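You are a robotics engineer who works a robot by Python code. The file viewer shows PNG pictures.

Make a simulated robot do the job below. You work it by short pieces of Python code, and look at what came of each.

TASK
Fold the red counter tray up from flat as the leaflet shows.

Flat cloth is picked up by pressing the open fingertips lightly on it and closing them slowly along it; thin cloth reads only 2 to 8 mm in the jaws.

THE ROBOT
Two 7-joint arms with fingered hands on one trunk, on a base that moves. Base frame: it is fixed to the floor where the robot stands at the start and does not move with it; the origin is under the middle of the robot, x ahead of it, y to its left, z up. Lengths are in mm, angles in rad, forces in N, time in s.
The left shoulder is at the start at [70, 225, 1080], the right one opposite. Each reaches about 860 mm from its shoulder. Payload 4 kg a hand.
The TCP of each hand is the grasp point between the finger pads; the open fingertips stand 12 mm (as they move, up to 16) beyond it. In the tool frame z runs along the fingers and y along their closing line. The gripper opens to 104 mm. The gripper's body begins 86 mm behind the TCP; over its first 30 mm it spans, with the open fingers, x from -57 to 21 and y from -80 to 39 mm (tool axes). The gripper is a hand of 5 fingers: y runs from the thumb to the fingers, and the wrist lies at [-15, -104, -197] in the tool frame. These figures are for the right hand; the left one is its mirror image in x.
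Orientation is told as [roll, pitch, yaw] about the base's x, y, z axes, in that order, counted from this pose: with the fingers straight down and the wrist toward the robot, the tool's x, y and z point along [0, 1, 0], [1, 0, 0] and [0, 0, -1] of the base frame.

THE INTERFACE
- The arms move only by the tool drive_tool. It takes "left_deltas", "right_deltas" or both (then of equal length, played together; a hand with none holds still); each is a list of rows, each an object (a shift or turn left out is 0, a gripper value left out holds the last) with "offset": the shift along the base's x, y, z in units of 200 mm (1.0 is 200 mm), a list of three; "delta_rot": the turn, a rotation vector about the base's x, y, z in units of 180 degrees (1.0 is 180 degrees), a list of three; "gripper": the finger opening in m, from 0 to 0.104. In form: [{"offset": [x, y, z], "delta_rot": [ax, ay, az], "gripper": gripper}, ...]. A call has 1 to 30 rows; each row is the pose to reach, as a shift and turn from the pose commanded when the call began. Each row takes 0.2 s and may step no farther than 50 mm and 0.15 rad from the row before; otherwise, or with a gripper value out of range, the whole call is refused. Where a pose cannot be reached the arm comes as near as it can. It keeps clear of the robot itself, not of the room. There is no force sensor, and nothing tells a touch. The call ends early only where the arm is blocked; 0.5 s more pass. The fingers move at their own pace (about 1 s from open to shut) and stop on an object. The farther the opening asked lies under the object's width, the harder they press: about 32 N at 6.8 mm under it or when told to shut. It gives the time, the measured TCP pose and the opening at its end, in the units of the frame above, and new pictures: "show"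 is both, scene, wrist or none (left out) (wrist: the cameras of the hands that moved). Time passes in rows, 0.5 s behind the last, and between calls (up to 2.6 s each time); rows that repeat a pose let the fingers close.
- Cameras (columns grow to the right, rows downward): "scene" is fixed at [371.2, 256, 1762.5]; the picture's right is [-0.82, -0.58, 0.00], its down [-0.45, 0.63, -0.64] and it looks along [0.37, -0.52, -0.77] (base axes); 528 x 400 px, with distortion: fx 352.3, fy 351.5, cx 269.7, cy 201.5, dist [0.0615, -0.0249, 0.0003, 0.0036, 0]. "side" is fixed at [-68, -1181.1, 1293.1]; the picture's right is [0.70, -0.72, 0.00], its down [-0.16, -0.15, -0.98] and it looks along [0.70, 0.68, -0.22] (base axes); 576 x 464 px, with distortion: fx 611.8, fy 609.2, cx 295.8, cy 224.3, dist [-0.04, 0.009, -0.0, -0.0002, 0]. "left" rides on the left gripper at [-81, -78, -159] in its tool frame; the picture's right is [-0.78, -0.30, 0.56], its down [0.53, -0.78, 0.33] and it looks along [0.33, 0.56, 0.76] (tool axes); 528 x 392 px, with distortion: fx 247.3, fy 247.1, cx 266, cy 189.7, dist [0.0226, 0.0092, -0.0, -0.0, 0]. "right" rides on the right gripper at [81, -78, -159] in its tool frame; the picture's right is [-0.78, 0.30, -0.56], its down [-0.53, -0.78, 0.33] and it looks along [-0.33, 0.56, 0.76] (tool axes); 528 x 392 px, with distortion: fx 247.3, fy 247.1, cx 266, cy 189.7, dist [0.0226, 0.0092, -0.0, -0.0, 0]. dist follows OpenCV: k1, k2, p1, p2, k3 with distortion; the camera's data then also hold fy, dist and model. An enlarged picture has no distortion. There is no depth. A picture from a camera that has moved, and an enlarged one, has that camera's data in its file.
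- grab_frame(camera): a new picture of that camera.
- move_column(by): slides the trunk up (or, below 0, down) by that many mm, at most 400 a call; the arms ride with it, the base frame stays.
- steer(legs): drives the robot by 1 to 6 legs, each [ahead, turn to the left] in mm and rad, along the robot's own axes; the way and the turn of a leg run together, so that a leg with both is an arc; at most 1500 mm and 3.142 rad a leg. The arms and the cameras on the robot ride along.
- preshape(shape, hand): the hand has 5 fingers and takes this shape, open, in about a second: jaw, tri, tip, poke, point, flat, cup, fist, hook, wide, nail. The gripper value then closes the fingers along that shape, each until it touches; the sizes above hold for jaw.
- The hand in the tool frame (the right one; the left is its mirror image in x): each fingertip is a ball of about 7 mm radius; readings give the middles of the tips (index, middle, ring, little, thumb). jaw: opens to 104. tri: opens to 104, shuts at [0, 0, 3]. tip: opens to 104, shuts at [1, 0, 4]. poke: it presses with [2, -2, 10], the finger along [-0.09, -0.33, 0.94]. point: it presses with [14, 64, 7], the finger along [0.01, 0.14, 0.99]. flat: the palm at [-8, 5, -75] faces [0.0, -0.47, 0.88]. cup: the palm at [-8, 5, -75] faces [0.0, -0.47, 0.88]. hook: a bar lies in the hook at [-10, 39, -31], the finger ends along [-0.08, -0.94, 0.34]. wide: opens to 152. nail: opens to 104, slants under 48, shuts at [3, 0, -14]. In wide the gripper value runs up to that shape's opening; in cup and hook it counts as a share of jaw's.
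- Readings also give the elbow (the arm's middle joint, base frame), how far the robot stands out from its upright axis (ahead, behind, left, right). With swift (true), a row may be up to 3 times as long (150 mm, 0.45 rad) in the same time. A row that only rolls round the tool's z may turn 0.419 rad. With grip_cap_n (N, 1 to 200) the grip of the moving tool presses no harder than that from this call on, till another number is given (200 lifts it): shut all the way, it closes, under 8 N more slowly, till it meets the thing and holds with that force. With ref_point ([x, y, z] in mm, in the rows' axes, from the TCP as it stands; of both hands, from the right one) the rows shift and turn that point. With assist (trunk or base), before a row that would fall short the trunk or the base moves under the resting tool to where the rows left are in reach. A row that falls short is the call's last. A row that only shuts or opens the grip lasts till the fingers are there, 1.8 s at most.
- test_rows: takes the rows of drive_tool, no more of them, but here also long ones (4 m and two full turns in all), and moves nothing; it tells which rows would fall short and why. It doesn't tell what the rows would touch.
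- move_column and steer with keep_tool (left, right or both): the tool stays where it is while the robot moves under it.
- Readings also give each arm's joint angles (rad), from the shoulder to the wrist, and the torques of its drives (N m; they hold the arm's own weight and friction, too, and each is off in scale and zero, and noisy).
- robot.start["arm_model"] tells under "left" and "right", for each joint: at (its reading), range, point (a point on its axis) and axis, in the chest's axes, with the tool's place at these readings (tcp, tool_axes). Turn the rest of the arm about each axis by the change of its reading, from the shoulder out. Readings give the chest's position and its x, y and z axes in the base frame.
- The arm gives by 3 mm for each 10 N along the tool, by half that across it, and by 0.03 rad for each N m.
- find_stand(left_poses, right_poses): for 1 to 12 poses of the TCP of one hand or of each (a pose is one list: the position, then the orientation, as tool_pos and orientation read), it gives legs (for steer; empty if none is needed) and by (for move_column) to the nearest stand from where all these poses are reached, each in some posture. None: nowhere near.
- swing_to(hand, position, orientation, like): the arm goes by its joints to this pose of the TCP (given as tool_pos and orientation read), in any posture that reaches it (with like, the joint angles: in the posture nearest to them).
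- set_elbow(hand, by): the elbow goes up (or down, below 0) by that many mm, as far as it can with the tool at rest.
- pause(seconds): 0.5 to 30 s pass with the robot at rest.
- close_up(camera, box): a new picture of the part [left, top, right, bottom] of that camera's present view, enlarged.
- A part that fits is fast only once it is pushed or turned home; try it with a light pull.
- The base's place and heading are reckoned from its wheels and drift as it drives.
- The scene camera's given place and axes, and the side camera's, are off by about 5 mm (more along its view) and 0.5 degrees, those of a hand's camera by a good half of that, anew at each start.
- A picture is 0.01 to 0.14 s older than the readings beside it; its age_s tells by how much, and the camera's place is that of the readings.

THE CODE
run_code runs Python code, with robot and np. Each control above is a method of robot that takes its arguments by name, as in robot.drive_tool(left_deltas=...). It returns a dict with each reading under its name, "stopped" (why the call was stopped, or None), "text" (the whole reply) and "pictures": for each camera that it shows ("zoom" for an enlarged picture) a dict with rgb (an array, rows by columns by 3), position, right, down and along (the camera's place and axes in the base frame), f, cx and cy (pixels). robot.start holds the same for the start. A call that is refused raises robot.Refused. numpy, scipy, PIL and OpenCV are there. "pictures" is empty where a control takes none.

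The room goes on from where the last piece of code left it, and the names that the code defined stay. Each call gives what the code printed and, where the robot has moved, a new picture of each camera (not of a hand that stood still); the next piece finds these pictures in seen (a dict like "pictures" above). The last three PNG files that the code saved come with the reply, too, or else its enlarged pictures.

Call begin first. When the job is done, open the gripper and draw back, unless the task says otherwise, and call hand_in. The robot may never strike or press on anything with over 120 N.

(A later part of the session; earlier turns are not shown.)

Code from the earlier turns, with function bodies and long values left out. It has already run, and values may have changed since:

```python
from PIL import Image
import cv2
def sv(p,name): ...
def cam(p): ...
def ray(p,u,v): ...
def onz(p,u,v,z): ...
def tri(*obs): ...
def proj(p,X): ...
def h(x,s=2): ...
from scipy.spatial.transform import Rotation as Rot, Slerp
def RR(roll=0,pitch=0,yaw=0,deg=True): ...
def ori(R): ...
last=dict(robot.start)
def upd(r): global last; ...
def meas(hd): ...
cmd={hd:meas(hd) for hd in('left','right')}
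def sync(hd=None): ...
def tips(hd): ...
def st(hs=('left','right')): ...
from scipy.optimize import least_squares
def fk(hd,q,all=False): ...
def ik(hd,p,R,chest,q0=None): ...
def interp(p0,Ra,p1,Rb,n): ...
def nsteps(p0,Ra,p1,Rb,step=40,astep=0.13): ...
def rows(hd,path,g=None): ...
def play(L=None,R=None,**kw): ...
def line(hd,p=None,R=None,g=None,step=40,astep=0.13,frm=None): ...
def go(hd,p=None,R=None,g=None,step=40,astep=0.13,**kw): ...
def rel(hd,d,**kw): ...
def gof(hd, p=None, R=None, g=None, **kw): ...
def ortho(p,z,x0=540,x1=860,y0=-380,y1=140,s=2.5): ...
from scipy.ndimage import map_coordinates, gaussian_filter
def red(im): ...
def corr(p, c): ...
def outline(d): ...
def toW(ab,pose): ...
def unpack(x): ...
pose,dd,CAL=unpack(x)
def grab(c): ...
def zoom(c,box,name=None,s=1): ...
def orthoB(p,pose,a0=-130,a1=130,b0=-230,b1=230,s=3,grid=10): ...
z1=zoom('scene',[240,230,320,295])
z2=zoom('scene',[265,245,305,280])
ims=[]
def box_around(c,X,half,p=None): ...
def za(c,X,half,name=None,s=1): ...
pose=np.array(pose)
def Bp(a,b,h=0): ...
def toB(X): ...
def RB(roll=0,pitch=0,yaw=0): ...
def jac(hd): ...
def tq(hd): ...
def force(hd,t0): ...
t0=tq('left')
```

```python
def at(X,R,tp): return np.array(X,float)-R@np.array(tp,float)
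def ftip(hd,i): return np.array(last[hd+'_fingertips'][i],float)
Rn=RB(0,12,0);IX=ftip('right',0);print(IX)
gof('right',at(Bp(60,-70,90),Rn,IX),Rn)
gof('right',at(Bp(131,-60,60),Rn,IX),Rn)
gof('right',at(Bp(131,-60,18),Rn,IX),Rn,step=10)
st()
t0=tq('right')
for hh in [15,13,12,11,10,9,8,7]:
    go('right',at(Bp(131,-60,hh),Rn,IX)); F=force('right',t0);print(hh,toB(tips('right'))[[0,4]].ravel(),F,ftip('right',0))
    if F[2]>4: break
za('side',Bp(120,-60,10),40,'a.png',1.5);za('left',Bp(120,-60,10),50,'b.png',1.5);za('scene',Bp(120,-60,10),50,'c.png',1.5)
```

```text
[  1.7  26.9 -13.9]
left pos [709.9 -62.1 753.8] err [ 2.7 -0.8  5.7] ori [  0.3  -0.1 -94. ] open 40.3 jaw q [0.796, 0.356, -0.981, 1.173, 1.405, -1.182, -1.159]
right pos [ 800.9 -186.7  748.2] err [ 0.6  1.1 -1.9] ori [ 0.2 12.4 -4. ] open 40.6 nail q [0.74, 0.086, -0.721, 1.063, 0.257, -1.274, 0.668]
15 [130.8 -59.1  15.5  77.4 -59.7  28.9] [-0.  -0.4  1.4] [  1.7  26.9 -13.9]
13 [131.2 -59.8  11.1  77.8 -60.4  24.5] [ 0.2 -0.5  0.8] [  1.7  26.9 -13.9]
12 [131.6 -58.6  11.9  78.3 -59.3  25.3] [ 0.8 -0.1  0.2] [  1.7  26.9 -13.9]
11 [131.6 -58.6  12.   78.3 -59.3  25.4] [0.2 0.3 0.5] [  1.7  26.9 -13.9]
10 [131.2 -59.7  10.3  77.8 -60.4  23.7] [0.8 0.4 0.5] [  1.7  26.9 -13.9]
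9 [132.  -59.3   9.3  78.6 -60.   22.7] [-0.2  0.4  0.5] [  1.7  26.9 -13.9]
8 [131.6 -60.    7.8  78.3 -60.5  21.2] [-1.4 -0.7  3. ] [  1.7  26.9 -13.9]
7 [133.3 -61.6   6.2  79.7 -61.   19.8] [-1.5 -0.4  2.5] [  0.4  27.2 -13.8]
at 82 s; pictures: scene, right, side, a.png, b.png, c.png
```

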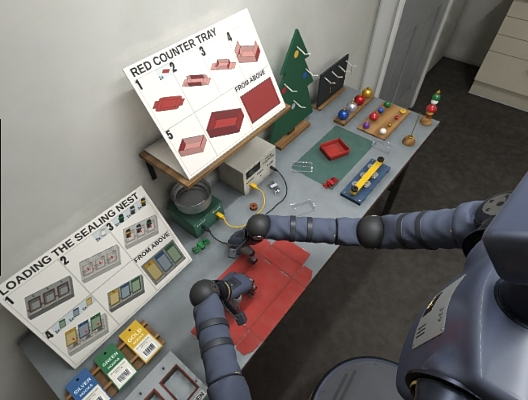

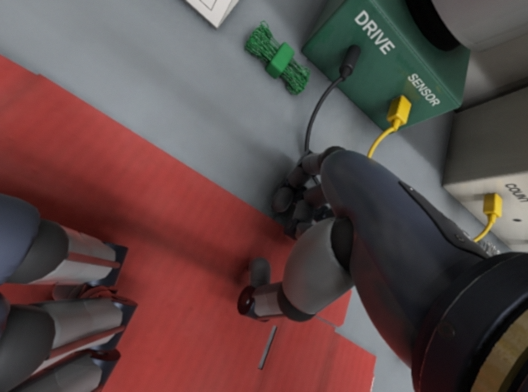

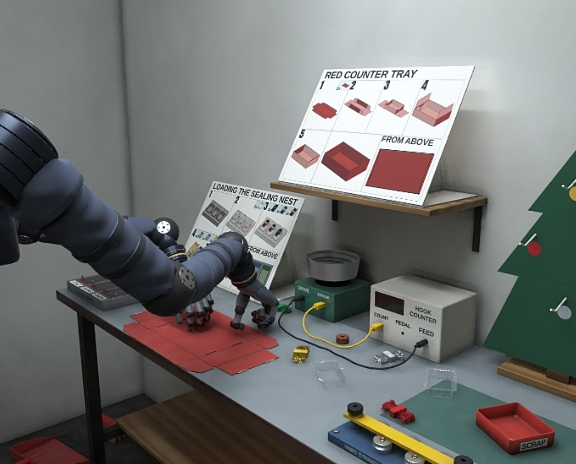

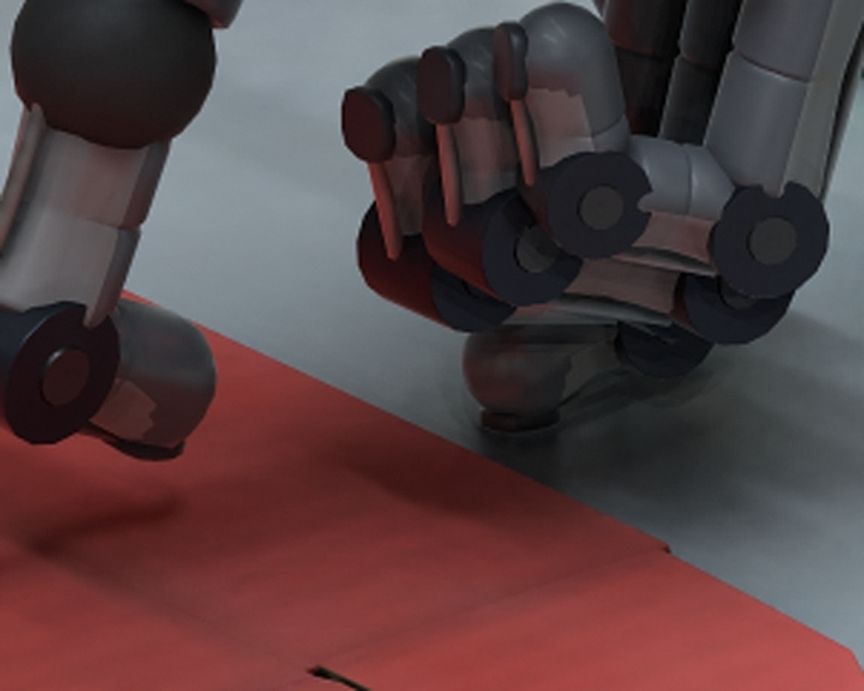

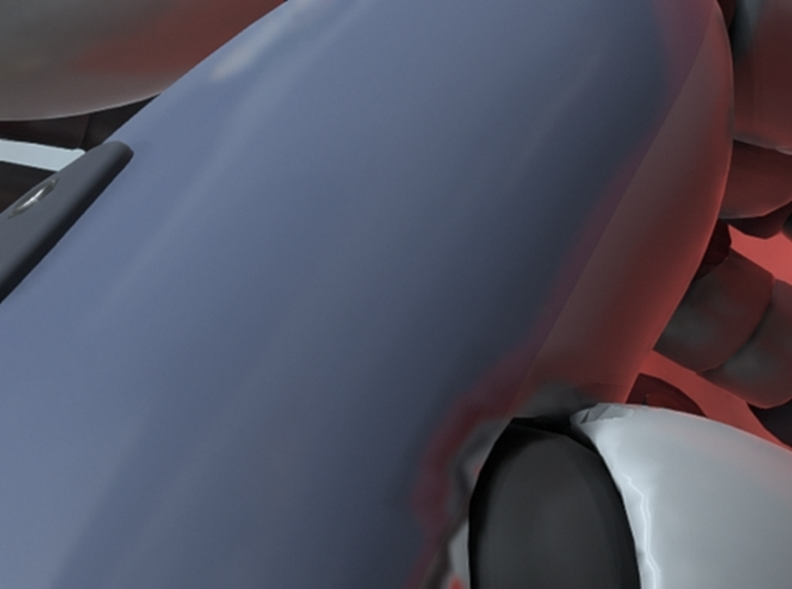

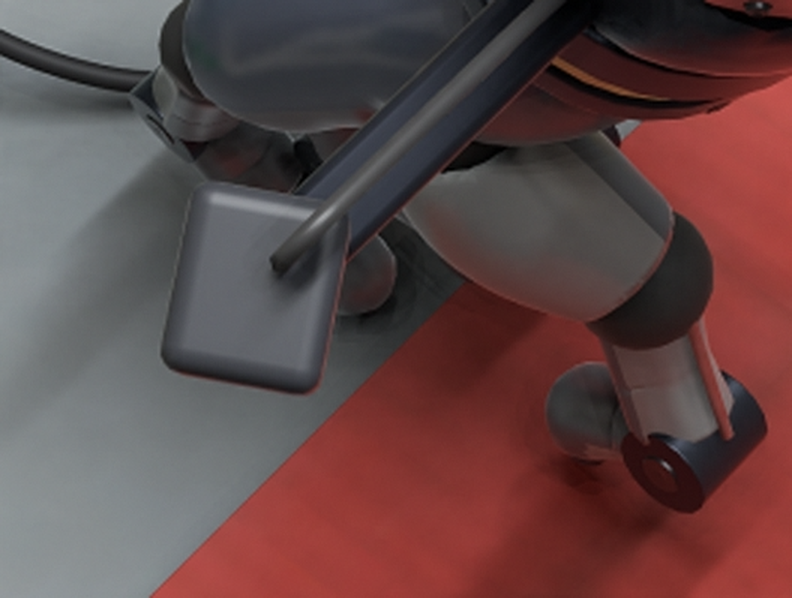

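```python
ims=[]
for aa in [128,125,123,121,119]:
    go('right',at(Bp(aa,-60,6.5),Rn,IX)); F=force('right',t0);print(aa,toB(tips('right'))[[0,4]].ravel(),F,ftip('right',0))
    ims.append(za('side',Bp(120,-60,8),22)['rgb'])
    if F[0]>5: break
def grid(ims,name,n=2,w=576):
    ims=[cv2.resize(i,(w,int(w*0.78)),interpolation=cv2.INTER_CUBIC) for i in ims]
    while len(ims)%n: ims.append(np.zeros_like(ims[0]))
    Image.fromarray(np.vstack([np.hstack(ims[i:i+n]) for i in range(0,len(ims),n)])).save(name)
ims.append(za('right',Bp(120,-60,8),30)['rgb'])
grid(ims,'a.png')
```

```text
128 [130.  -61.4   6.7  76.3 -60.8  20.1] [ 0.6 -0.1  4.1] [  0.4  27.2 -13.8]
125 [125.8 -60.3   6.6  72.  -59.6  19.9] [2.  0.3 4.5] [  0.4  27.2 -13.8]
123 [124.2 -60.7   7.4  70.5 -60.   20.8] [-0.  -0.5  6.1] [  0.4  27.2 -13.8]
121 [124.3 -61.2   5.4  69.9 -61.3  20.4] [ 1.9 -0.2  5.7] [  1.1  28.3 -12.3]
119 [123.7 -61.2   6.9  67.5 -60.3  20.9] [ 2.4 -1.5  5.5] [  0.2  29.8 -13.7]
at 86 s; pictures: scene, right, side, a.png
```

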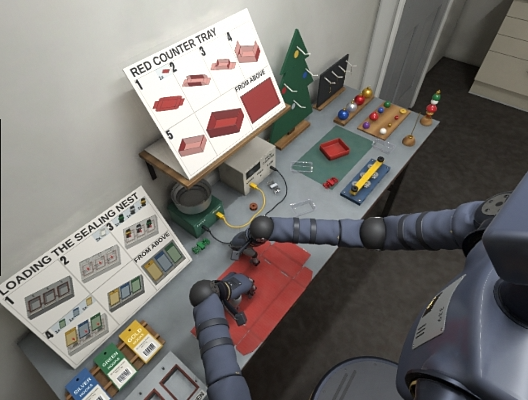

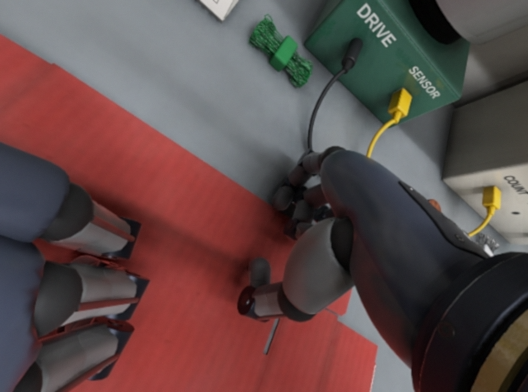

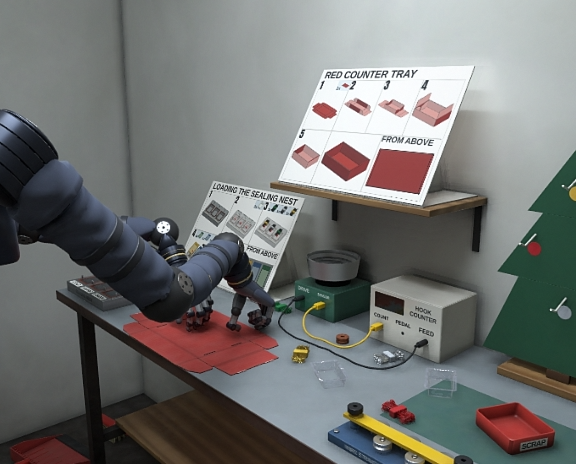

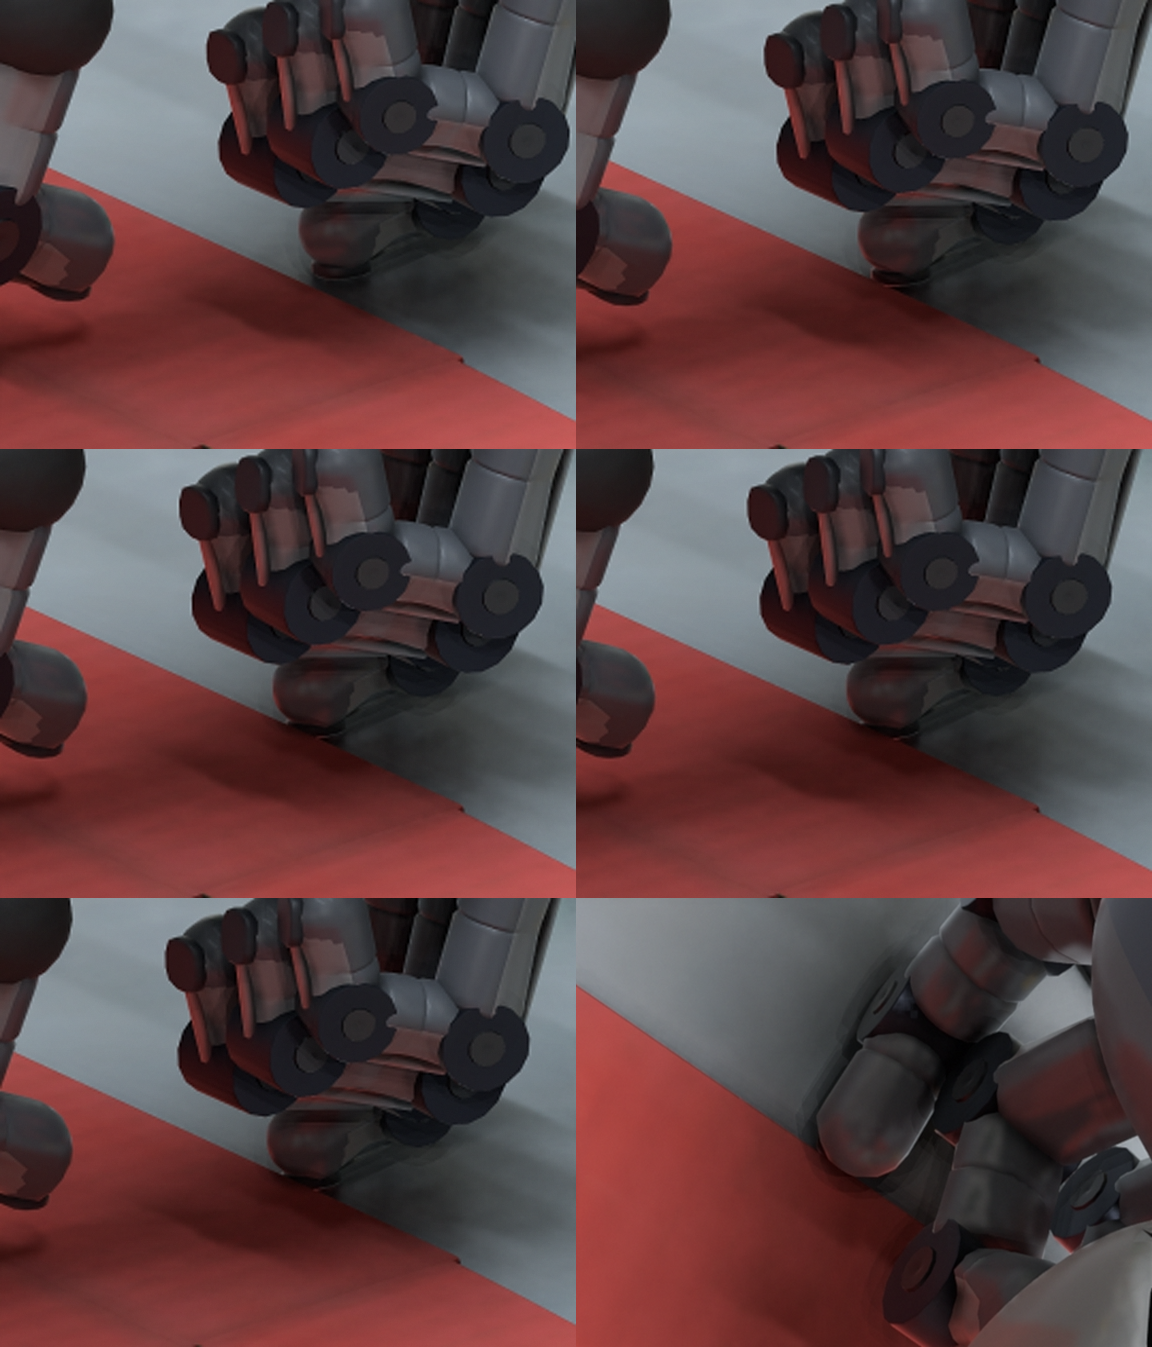

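```python
ims=[]
def arcfar(th,r=47): 
    t=np.radians(th);return Bp(66.3+r*np.cos(t)+5,-60,r*np.sin(t)+6.8)
for th in [0,3,7,12,20]:
    go('right',at(arcfar(th,46),Rn,IX),step=3); F=force('right',t0);print(th,toB(tips('right'))[[0,4]].ravel(),F,ftip('right',0))
    ims.append(za('side',Bp(120,-70,10),35)['rgb'])
ims.append(za('right',Bp(120,-60,20),40)['rgb'])
grid(ims,'a.png')
```

```text
0 [121.4 -61.7   7.1  66.7 -61.8  20.2] [ 4.2 -1.3  4.4] [  1.3  28.1 -14.3]
3 [116.7 -60.9   7.4  64.1 -61.1  20.5] [ 2.3 -1.1  0.3] [  1.4  26.  -14. ]
7 [118.  -60.5  11.4  64.3 -61.7  24.8] [-0.8  0.2  2. ] [  2.2  27.2 -14. ]
12 [116.7 -60.2  16.3  63.1 -61.4  29.7] [-1.1 -0.   1.9] [  2.2  27.2 -14. ]
20 [115.1 -58.8  20.9  61.4 -59.8  34.3] [-0.8 -0.8  1.7] [  2.2  27.2 -14. ]
at 90 s; pictures: scene, right, side, a.png
```

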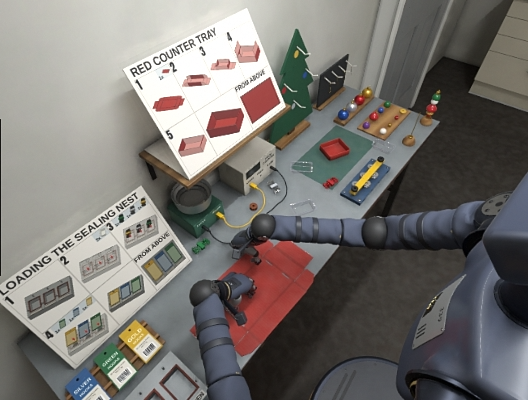

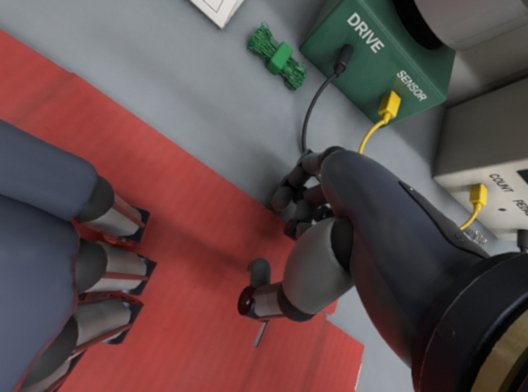

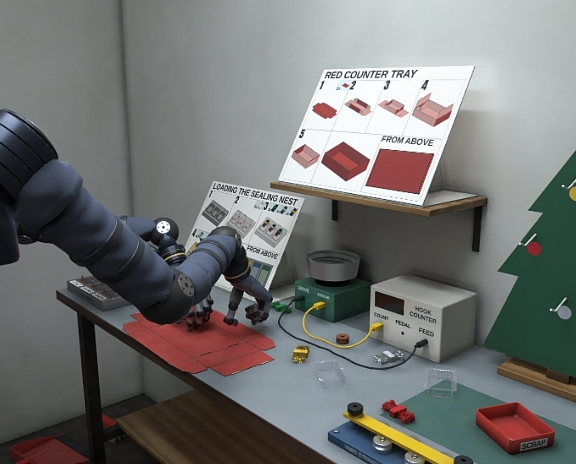

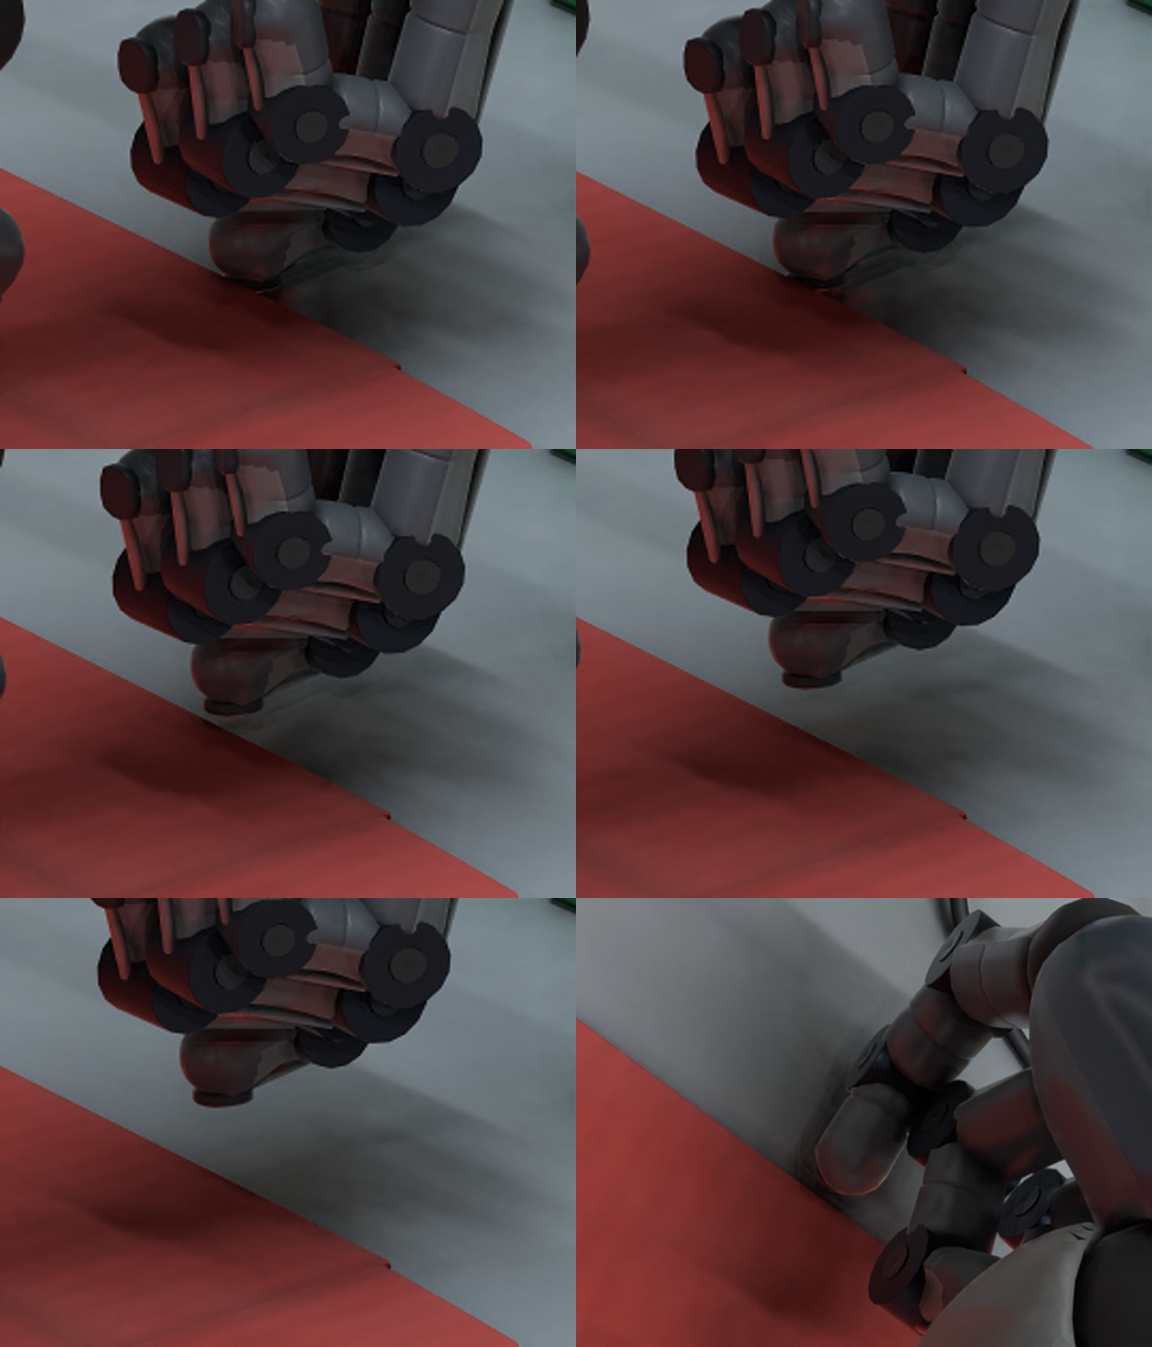

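```python
pose0=pose.copy()
S=dict(x=pose[0],y=pose[1],z=pose[2],yaw=pose[3],rx=0.,ry=0.,F=0.,N=0.,eFL=0.,eFR=0.,eNL=0.,eNR=0.,L=0.,R=0.,L1=0.,L2=0.,R1=0.,R2=0.)
def panels(S):
    d=np.radians;out={}
    out['floor']=np.array([(66.3,106.3,0),(-66.3,106.3,0),(-66.3,-106.3,0),(66.3,-106.3,0)])
    for s,n in((1,'F'),(-1,'N')):
        th=d(S[n]);u=np.array([s*np.cos(th),0,np.sin(th)]);nn=np.array([-s*np.sin(th),0,np.cos(th)]);o=np.array([s*66.3,0,0]);Y=np.array([0,1.,0])
        out[n]=np.array([o+Y*104,o+Y*104+u*52.3,o-Y*104+u*52.3,o-Y*104])
        for t,m in((1,'L'),(-1,'R')):
            ph=d(S['e'+n+m]);e=np.cos(ph)*t*Y+np.sin(ph)*nn
            out['e'+n+m]=np.array([o+t*Y*104+u*r+e*k for r,k in[(2.5,0),(2.5,58),(6.5,62),(34.7,62),(48,37),(50.7,0)]])
    for t,m in((1,'L'),(-1,'R')):
        X=np.array([1.,0,0]);o=np.array([0,t*106.3,0]);al=d(S[m]);u=np.array([0,t*np.cos(al),np.sin(al)])
        o1=o+u*52.3;out[m]=np.array([o+X*67.3,o1+X*67.3,o1-X*67.3,o-X*67.3])
        al+=d(S[m+'1']);o2=o1+4.7*np.array([0,t*np.cos(al),np.sin(al)])
        al+=d(S[m+'2']);o3=o2+50.4*np.array([0,t*np.cos(al),np.sin(al)])
        out[m+'s']=np.array([o1+X*64,o2+X*64,o2-X*64,o1-X*64])
        out[m+'f']=np.array([o2+X*64,o3+X*61,o3-X*61,o2-X*64])
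    Rm=Rot.from_euler('xyz',[S['rx'],S['ry'],S['yaw']],degrees=True).as_matrix()
    return {k:v@Rm.T+[S['x'],S['y'],S['z']] for k,v in out.items()}
def samples(S,per=None):
    A=[];T=[];Cc=[]
    for k,v in panels(S).items():
        if k.endswith('s'): continue
        c=v.mean(0)
        for i in range(len(v)):
            p,q=v[i],v[(i+1)%len(v)];L=np.linalg.norm(q-p)
            n=int((L+.5)//9)
            for j in range(n): A.append(p+(q-p)*(j+.5)/n);T.append((q-p)/L);Cc.append(c)
    return np.array(A),np.array(T),np.array(Cc)
def redr(im):
    f=im.astype(float); return (f[...,0]-(f[...,1]+f[...,2])/2)/(f.sum(2)/3+12)
def fit(ps,free,S0=None,rngs=(10,6,3,2),verbose=True):
    Sx=dict(S0 or S);rds=[gaussian_filter(redr(p['rgb']),0.7) for p in ps];gs=[gaussian_filter(p['rgb'].astype(float).mean(2),.7) for p in ps]
    for rg in rngs:
        A,T,Cc=samples(Sx);obs=[];PN=panels(Sx)
        for p,rd,gy in zip(ps,rds,gs):
            uv=proj(p,A);t=proj(p,A+T)-uv;t/=np.linalg.norm(t,axis=1)[:,None]+1e-9;n=np.c_[t[:,1],-t[:,0]]
            n*=np.sign(((uv-proj(p,Cc))*n).sum(1))[:,None]
            sc=p['f']/np.linalg.norm(A-p['position'],axis=1)
            m=np.zeros(rd.shape,np.uint8)
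            for v in PN.values(): cv2.fillPoly(m,[np.round(proj(p,v)).astype(np.int32)],1)
            idx=[];es=[]
            for i in range(len(A)):
                if (A[i]-p['position'])@p['along']<20: continue
                o=uv[i]+n[i]*max(3,2.5*sc[i])
                if not(3<o[0]<rd.shape[1]-4 and 3<o[1]<rd.shape[0]-4) or m[int(round(o[1])),int(round(o[0]))]: continue
                ts=np.linspace(-1,1,61)*max(3,rg*sc[i]);q=uv[i]+ts[:,None]*n[i]
                v=map_coordinates(rd,q.T[::-1],order=1,mode='nearest');g=map_coordinates(gy,q.T[::-1],order=1,mode='nearest')
                cr=np.where((v[:-1]>.33)&(v[1:]<=.33))[0]
                if not len(cr): continue
                j=cr[np.argmin(abs(cr-30))]
                if v[min(60,j+15):].min()>.2 : continue
                idx.append(i);es.append(q[j]+(q[j+1]-q[j])*(v[j]-.33)/(v[j]-v[j+1]))
            idx=np.array(idx,int);obs.append((idx,np.array(es).reshape(-1,2),n[idx],sc[idx]))
        x0=np.array([Sx[k] for k in free])
        def res(x):
            A=samples({**Sx,**dict(zip(free,x))})[0]
            return np.concatenate([((proj(p,A[i])-e)*n).sum(1)/sc for p,(i,e,n,sc) in zip(ps,obs) if len(i)]+[(x-x0)*.02])
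        s=least_squares(res,x0,loss='cauchy',f_scale=max(.7,rg/4),x_scale=1.0,diff_step=None);Sx.update(zip(free,map(float,s.x)))
    if verbose: print({k:round(Sx[k],1) for k in free},'med',round(float(np.median(abs(s.fun))),2),[len(o[0]) for o in obs])
    return Sx
def overlay(p,Sx=None,s=1.6):
    im=cv2.resize(p['rgb'],None,fx=s,fy=s,interpolation=cv2.INTER_CUBIC)
    for k,v in panels(Sx or S).items():
        if ((v-p['position'])@p['along']).min()<10: continue
        uv=(proj(p,v)+.5)*s-.5;cv2.polylines(im,[np.round(uv*16).astype(np.int32)],True,(0,255,255),1,cv2.LINE_AA,4)
    return im
def setS(Sx):
    global pose
    S.update(Sx);pose=np.array([S['x'],S['y'],741.5,S['yaw']])
def look(half=200,hands=()):
    c=np.array([S['x'],S['y'],760]);return [za('scene',c,half),za('side',c,half*.75)]+[grab(k) for k in hands]
gof('right',Bp(-60,-130,130),RB(0,0,0))
ps=look(hands=['right','left']);setS(fit(ps,['x','y','yaw'],rngs=(20,12,6,3)))
grid([overlay(p) for p in ps],'a.png',w=760)
```

```text
{'x': 699.1, 'y': -117.3, 'yaw': -6.4} med 0.45 [63, 64, 60, 66]
at 93 s; pictures: scene, right, side, a.png
```

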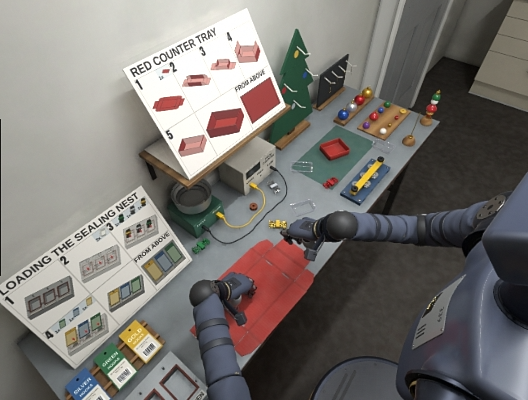

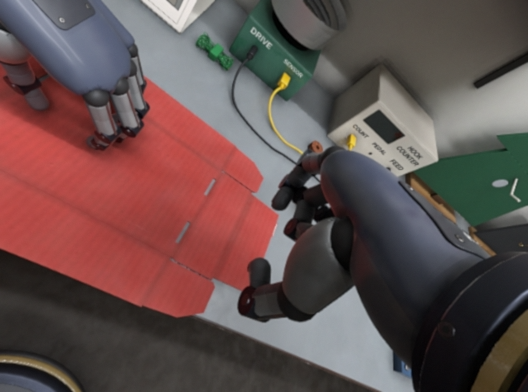

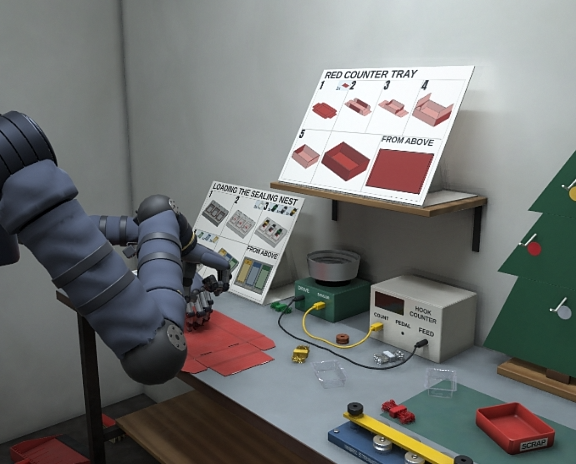

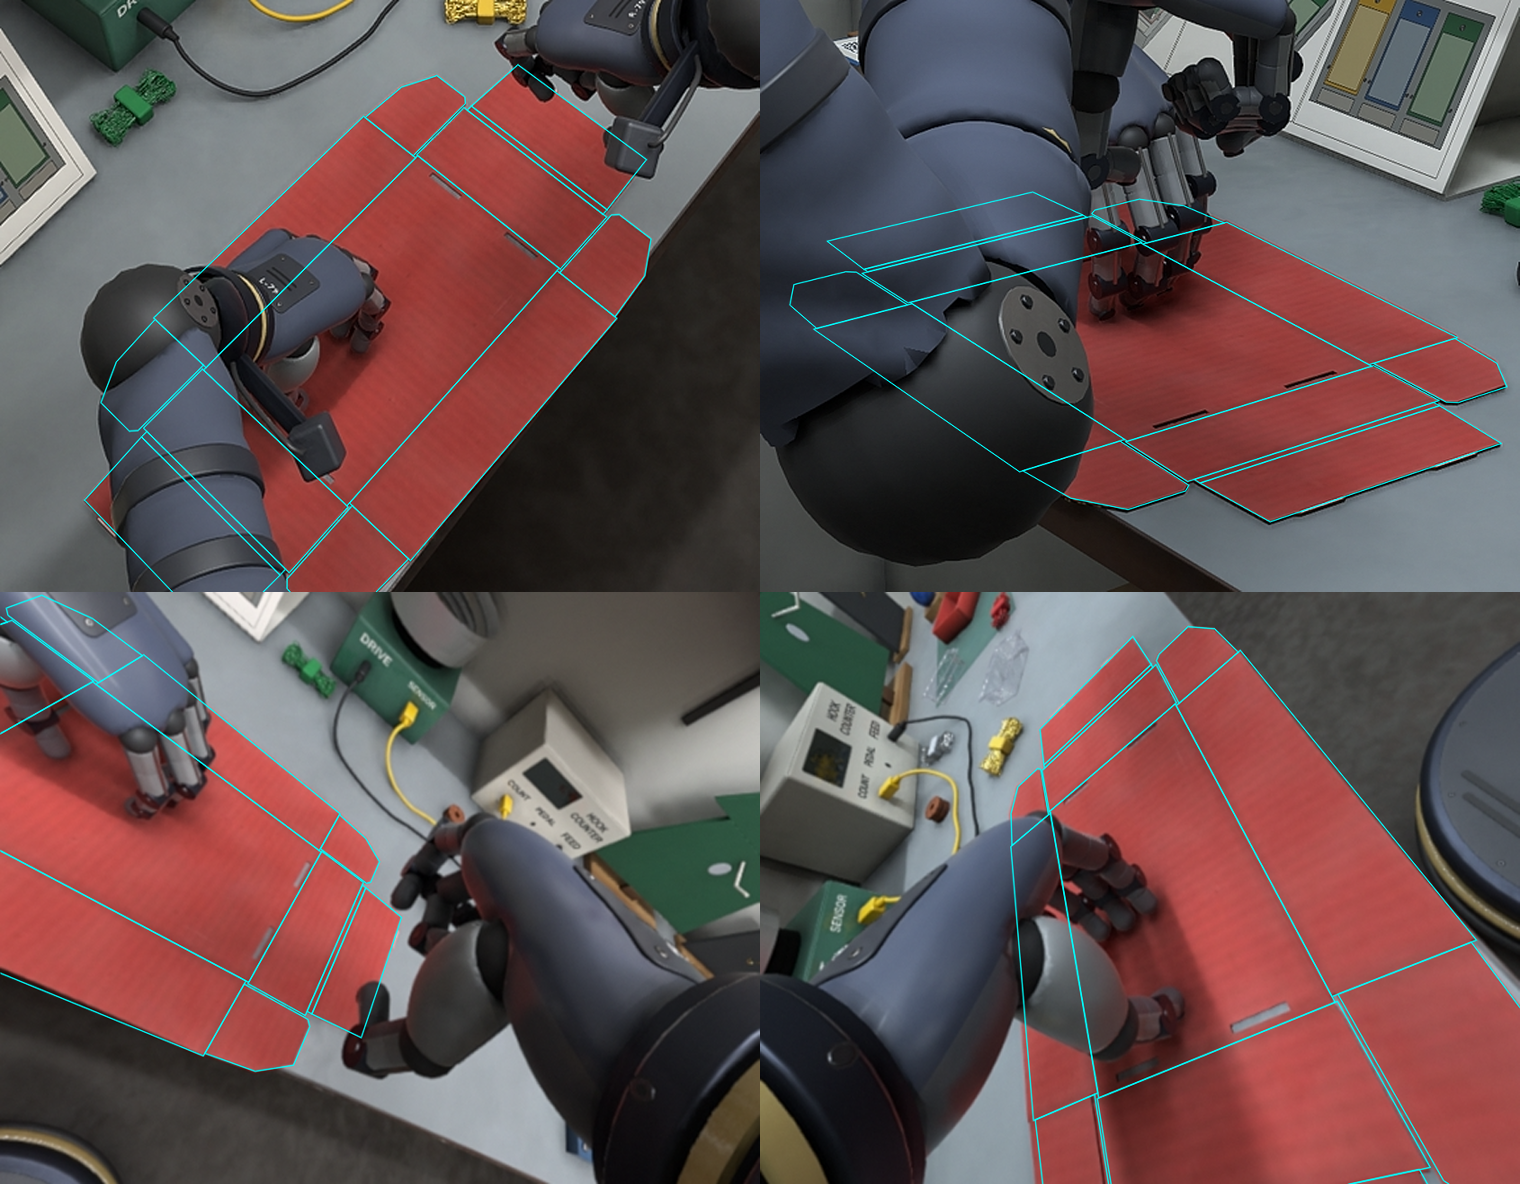

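```python
p,R=cmd['left'];Rz=Rot.from_euler('z',2.4,degrees=True).as_matrix()
go('left',p+np.array([-22,1.5,0]),Rz@R,step=3);st(['left'])
ps=look(hands=['right']);setS(fit(ps,['x','y','yaw'],S0={**S,'x':S['x']-12},rngs=(20,12,6,3)))
grid([overlay(p) for p in ps],'a.png',w=600)
```

```text
left pos [688.4 -61.6 754.2] err [ 3.2 -1.8  6.1] ori [  0.2  -0.1 -91.7] open 41.9 jaw q [0.754, 0.421, -1.0, 1.306, 1.381, -1.14, -1.052]
{'x': 684.4, 'y': -116.2, 'yaw': -6.7} med 0.44 [68, 61, 61]
at 95 s; pictures: scene, left, side, a.png
```

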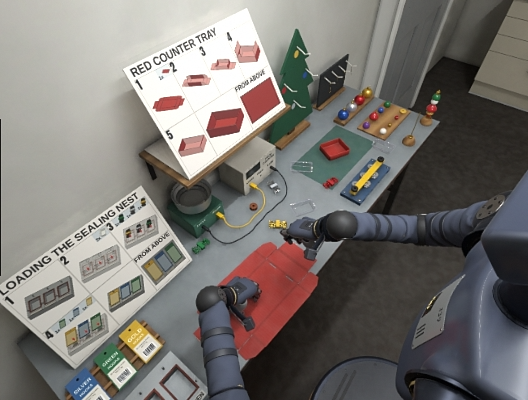

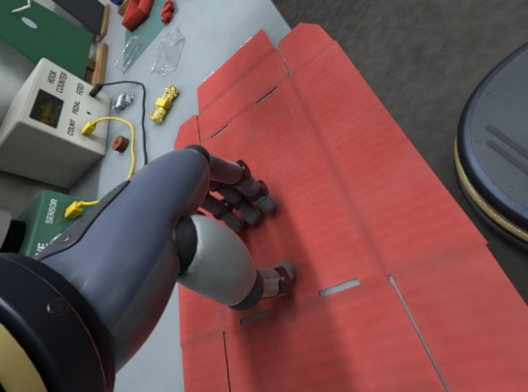

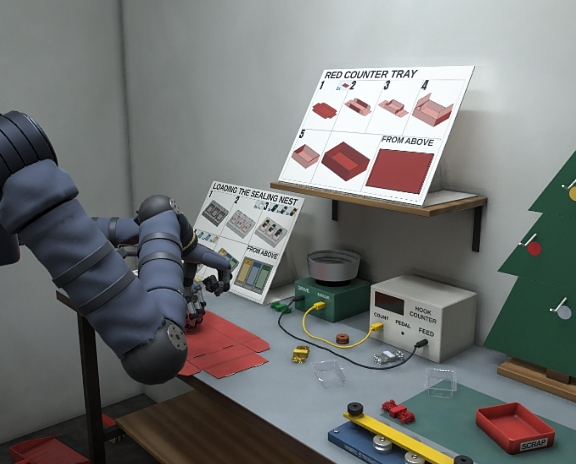

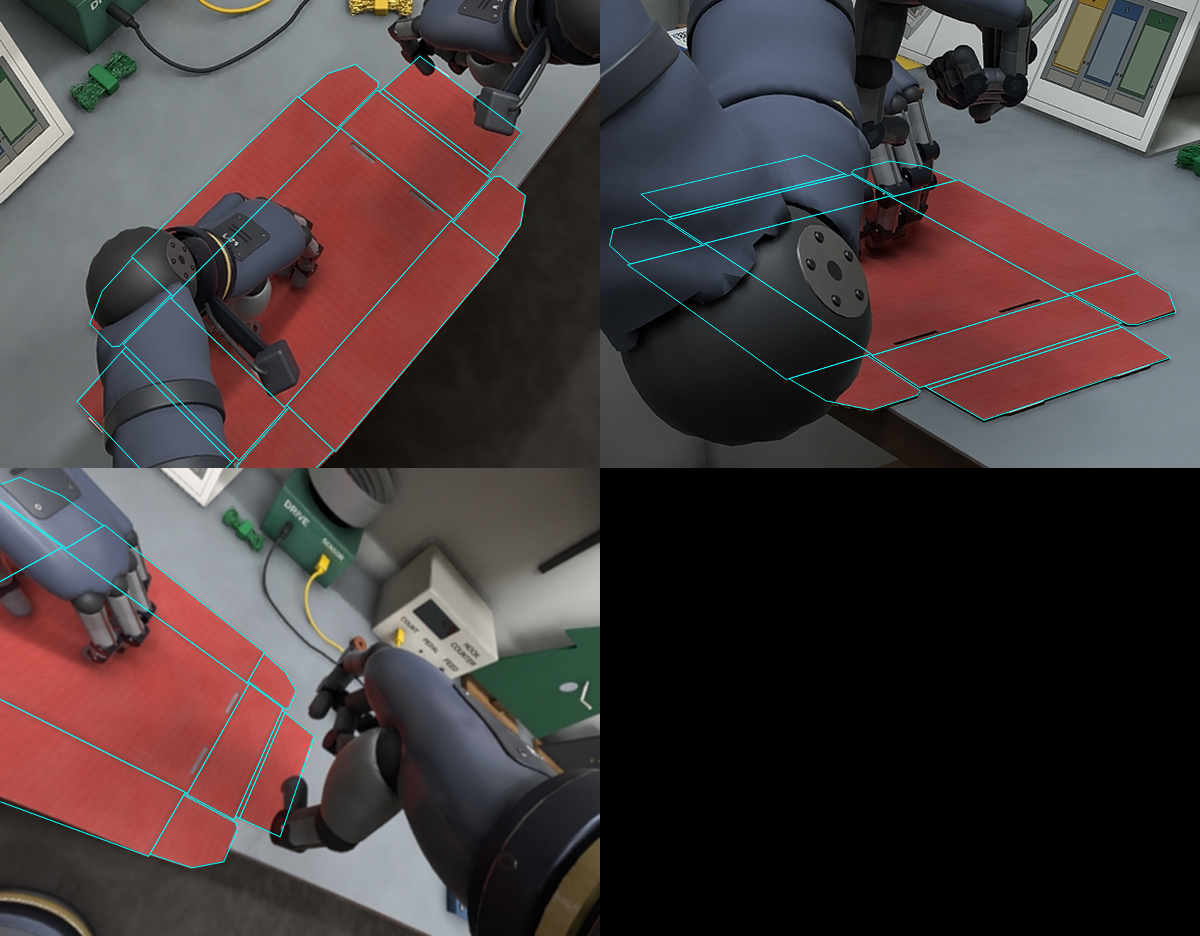

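```python
TH=ftip('right',4);print(TH)
Rw=RB(0,-30,0)
def arcw(s,th,r,b,off=9):
    t=np.radians(th);return Bp(s*(66.3+r*np.cos(t)+off*np.sin(t)),b,r*np.sin(t)-off*np.cos(t))
gof('right',at(Bp(-150,-40,60),Rw,TH),Rw)
gof('right',at(Bp(-140,-40,-13),Rw,TH),Rw,step=15)
gof('right',at(Bp(-110,-40,-13),Rw,TH),Rw,step=10)
st(['right']);t0=tq('right');tl=tq('left')
ims=[za('right',Bp(-110,-40,0),70)['rgb']]
for th in [0,10,20,35]:
    go('right',at(arcw(-1,th,43,-40),Rw,TH),step=4);print(th,toB(tips('right'))[4],force('right',t0),force('left',tl))
    ims.append(za('right',Bp(-110,-40,0),70)['rgb'])
grid(ims,'a.png',n=3,w=500)
```

```text
[  1.1 -28.1 -15.6]
right pos [ 601.7 -148.4  729.2] err [-0.5 -0.5  0.2] ori [  0.3 -30.1  -6.9] open 41.2 nail q [0.141, 0.311, -1.194, 1.751, -0.925, -1.302, 1.522]
0 [-109.9  -41.4   -6.9] [-1.9 -0.3  1.1] [-0.6  0.2 -0.1]
10 [-111.   -40.7   -1.7] [-0.4  0.  -0.6] [-2.1  0.7  0.6]
20 [-109.2  -39.6    6.2] [-0.6 -0.5 -3.5] [-1.9  1.1  0.2]
35 [-107.   -36.9   17.5] [-2.2 -0.7 -4. ] [-2.1  1.6  0.5]
at 107 s; pictures: scene, right, side, a.png
```

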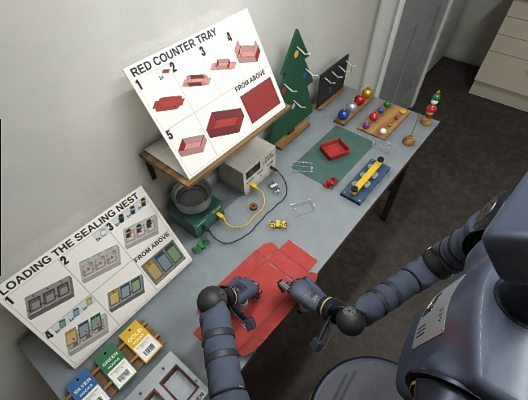

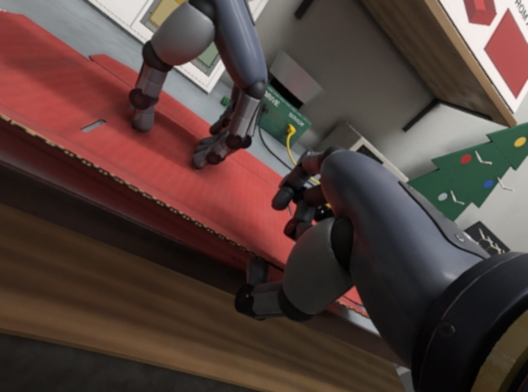

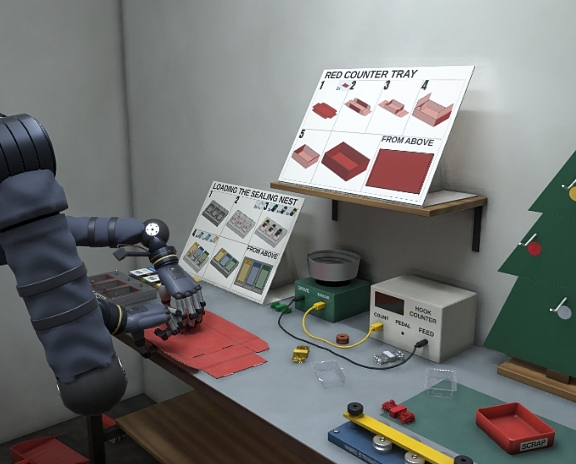

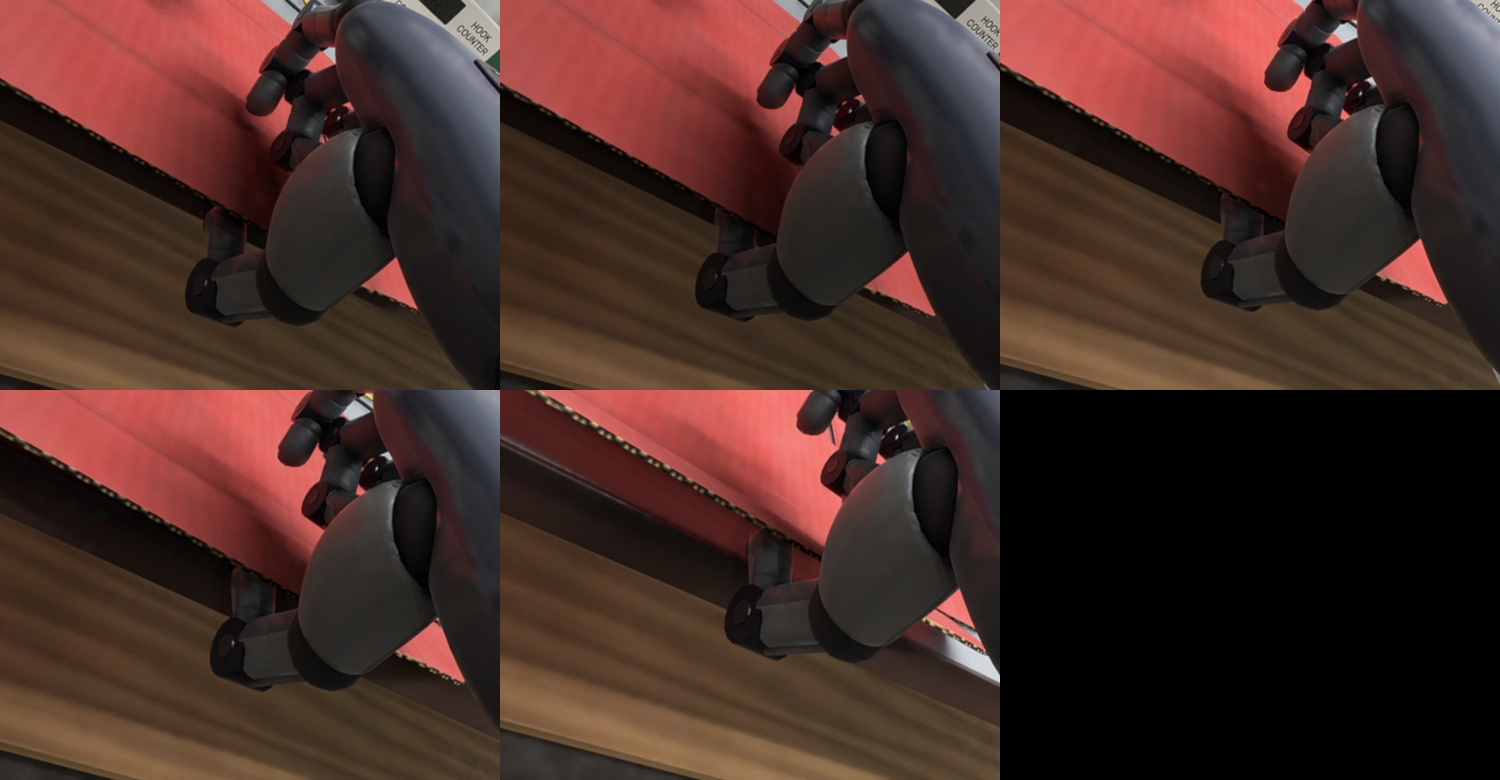

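```python
for th in [50,65,80,95]:
    go('right',at(arcw(-1,th,42,-40),Rw,TH),step=4);print(th,toB(tips('right'))[4],force('right',t0),force('left',tl))
ps=look(hands=['right','left']);Sx=fit(ps,['x','y','yaw','N'],S0={**S,'N':90},rngs=(14,8,4,3))
grid([overlay(p,Sx) for p in ps],'a.png',w=760)
```

```text
50 [-101.   -36.1   28. ] [-3.3 -0.6 -3.6] [-2.2  2.1  0.2]
65 [-92.4 -38.6  32.1] [-3.9  1.2 -4. ] [-3.1  3.   1.1]
80 [-85.  -37.3  40. ] [-6.3 -0.1 -2.7] [-2.3  2.6  1.8]
95 [-73.2 -37.7  44. ] [-8.7 -1.  -0.1] [-1.   0.7  0. ]
{'x': 687.5, 'y': -116.3, 'yaw': -4.3, 'N': 82.1} med 0.69 [102, 99, 82, 70]
at 110 s; pictures: scene, right, side, a.png
```

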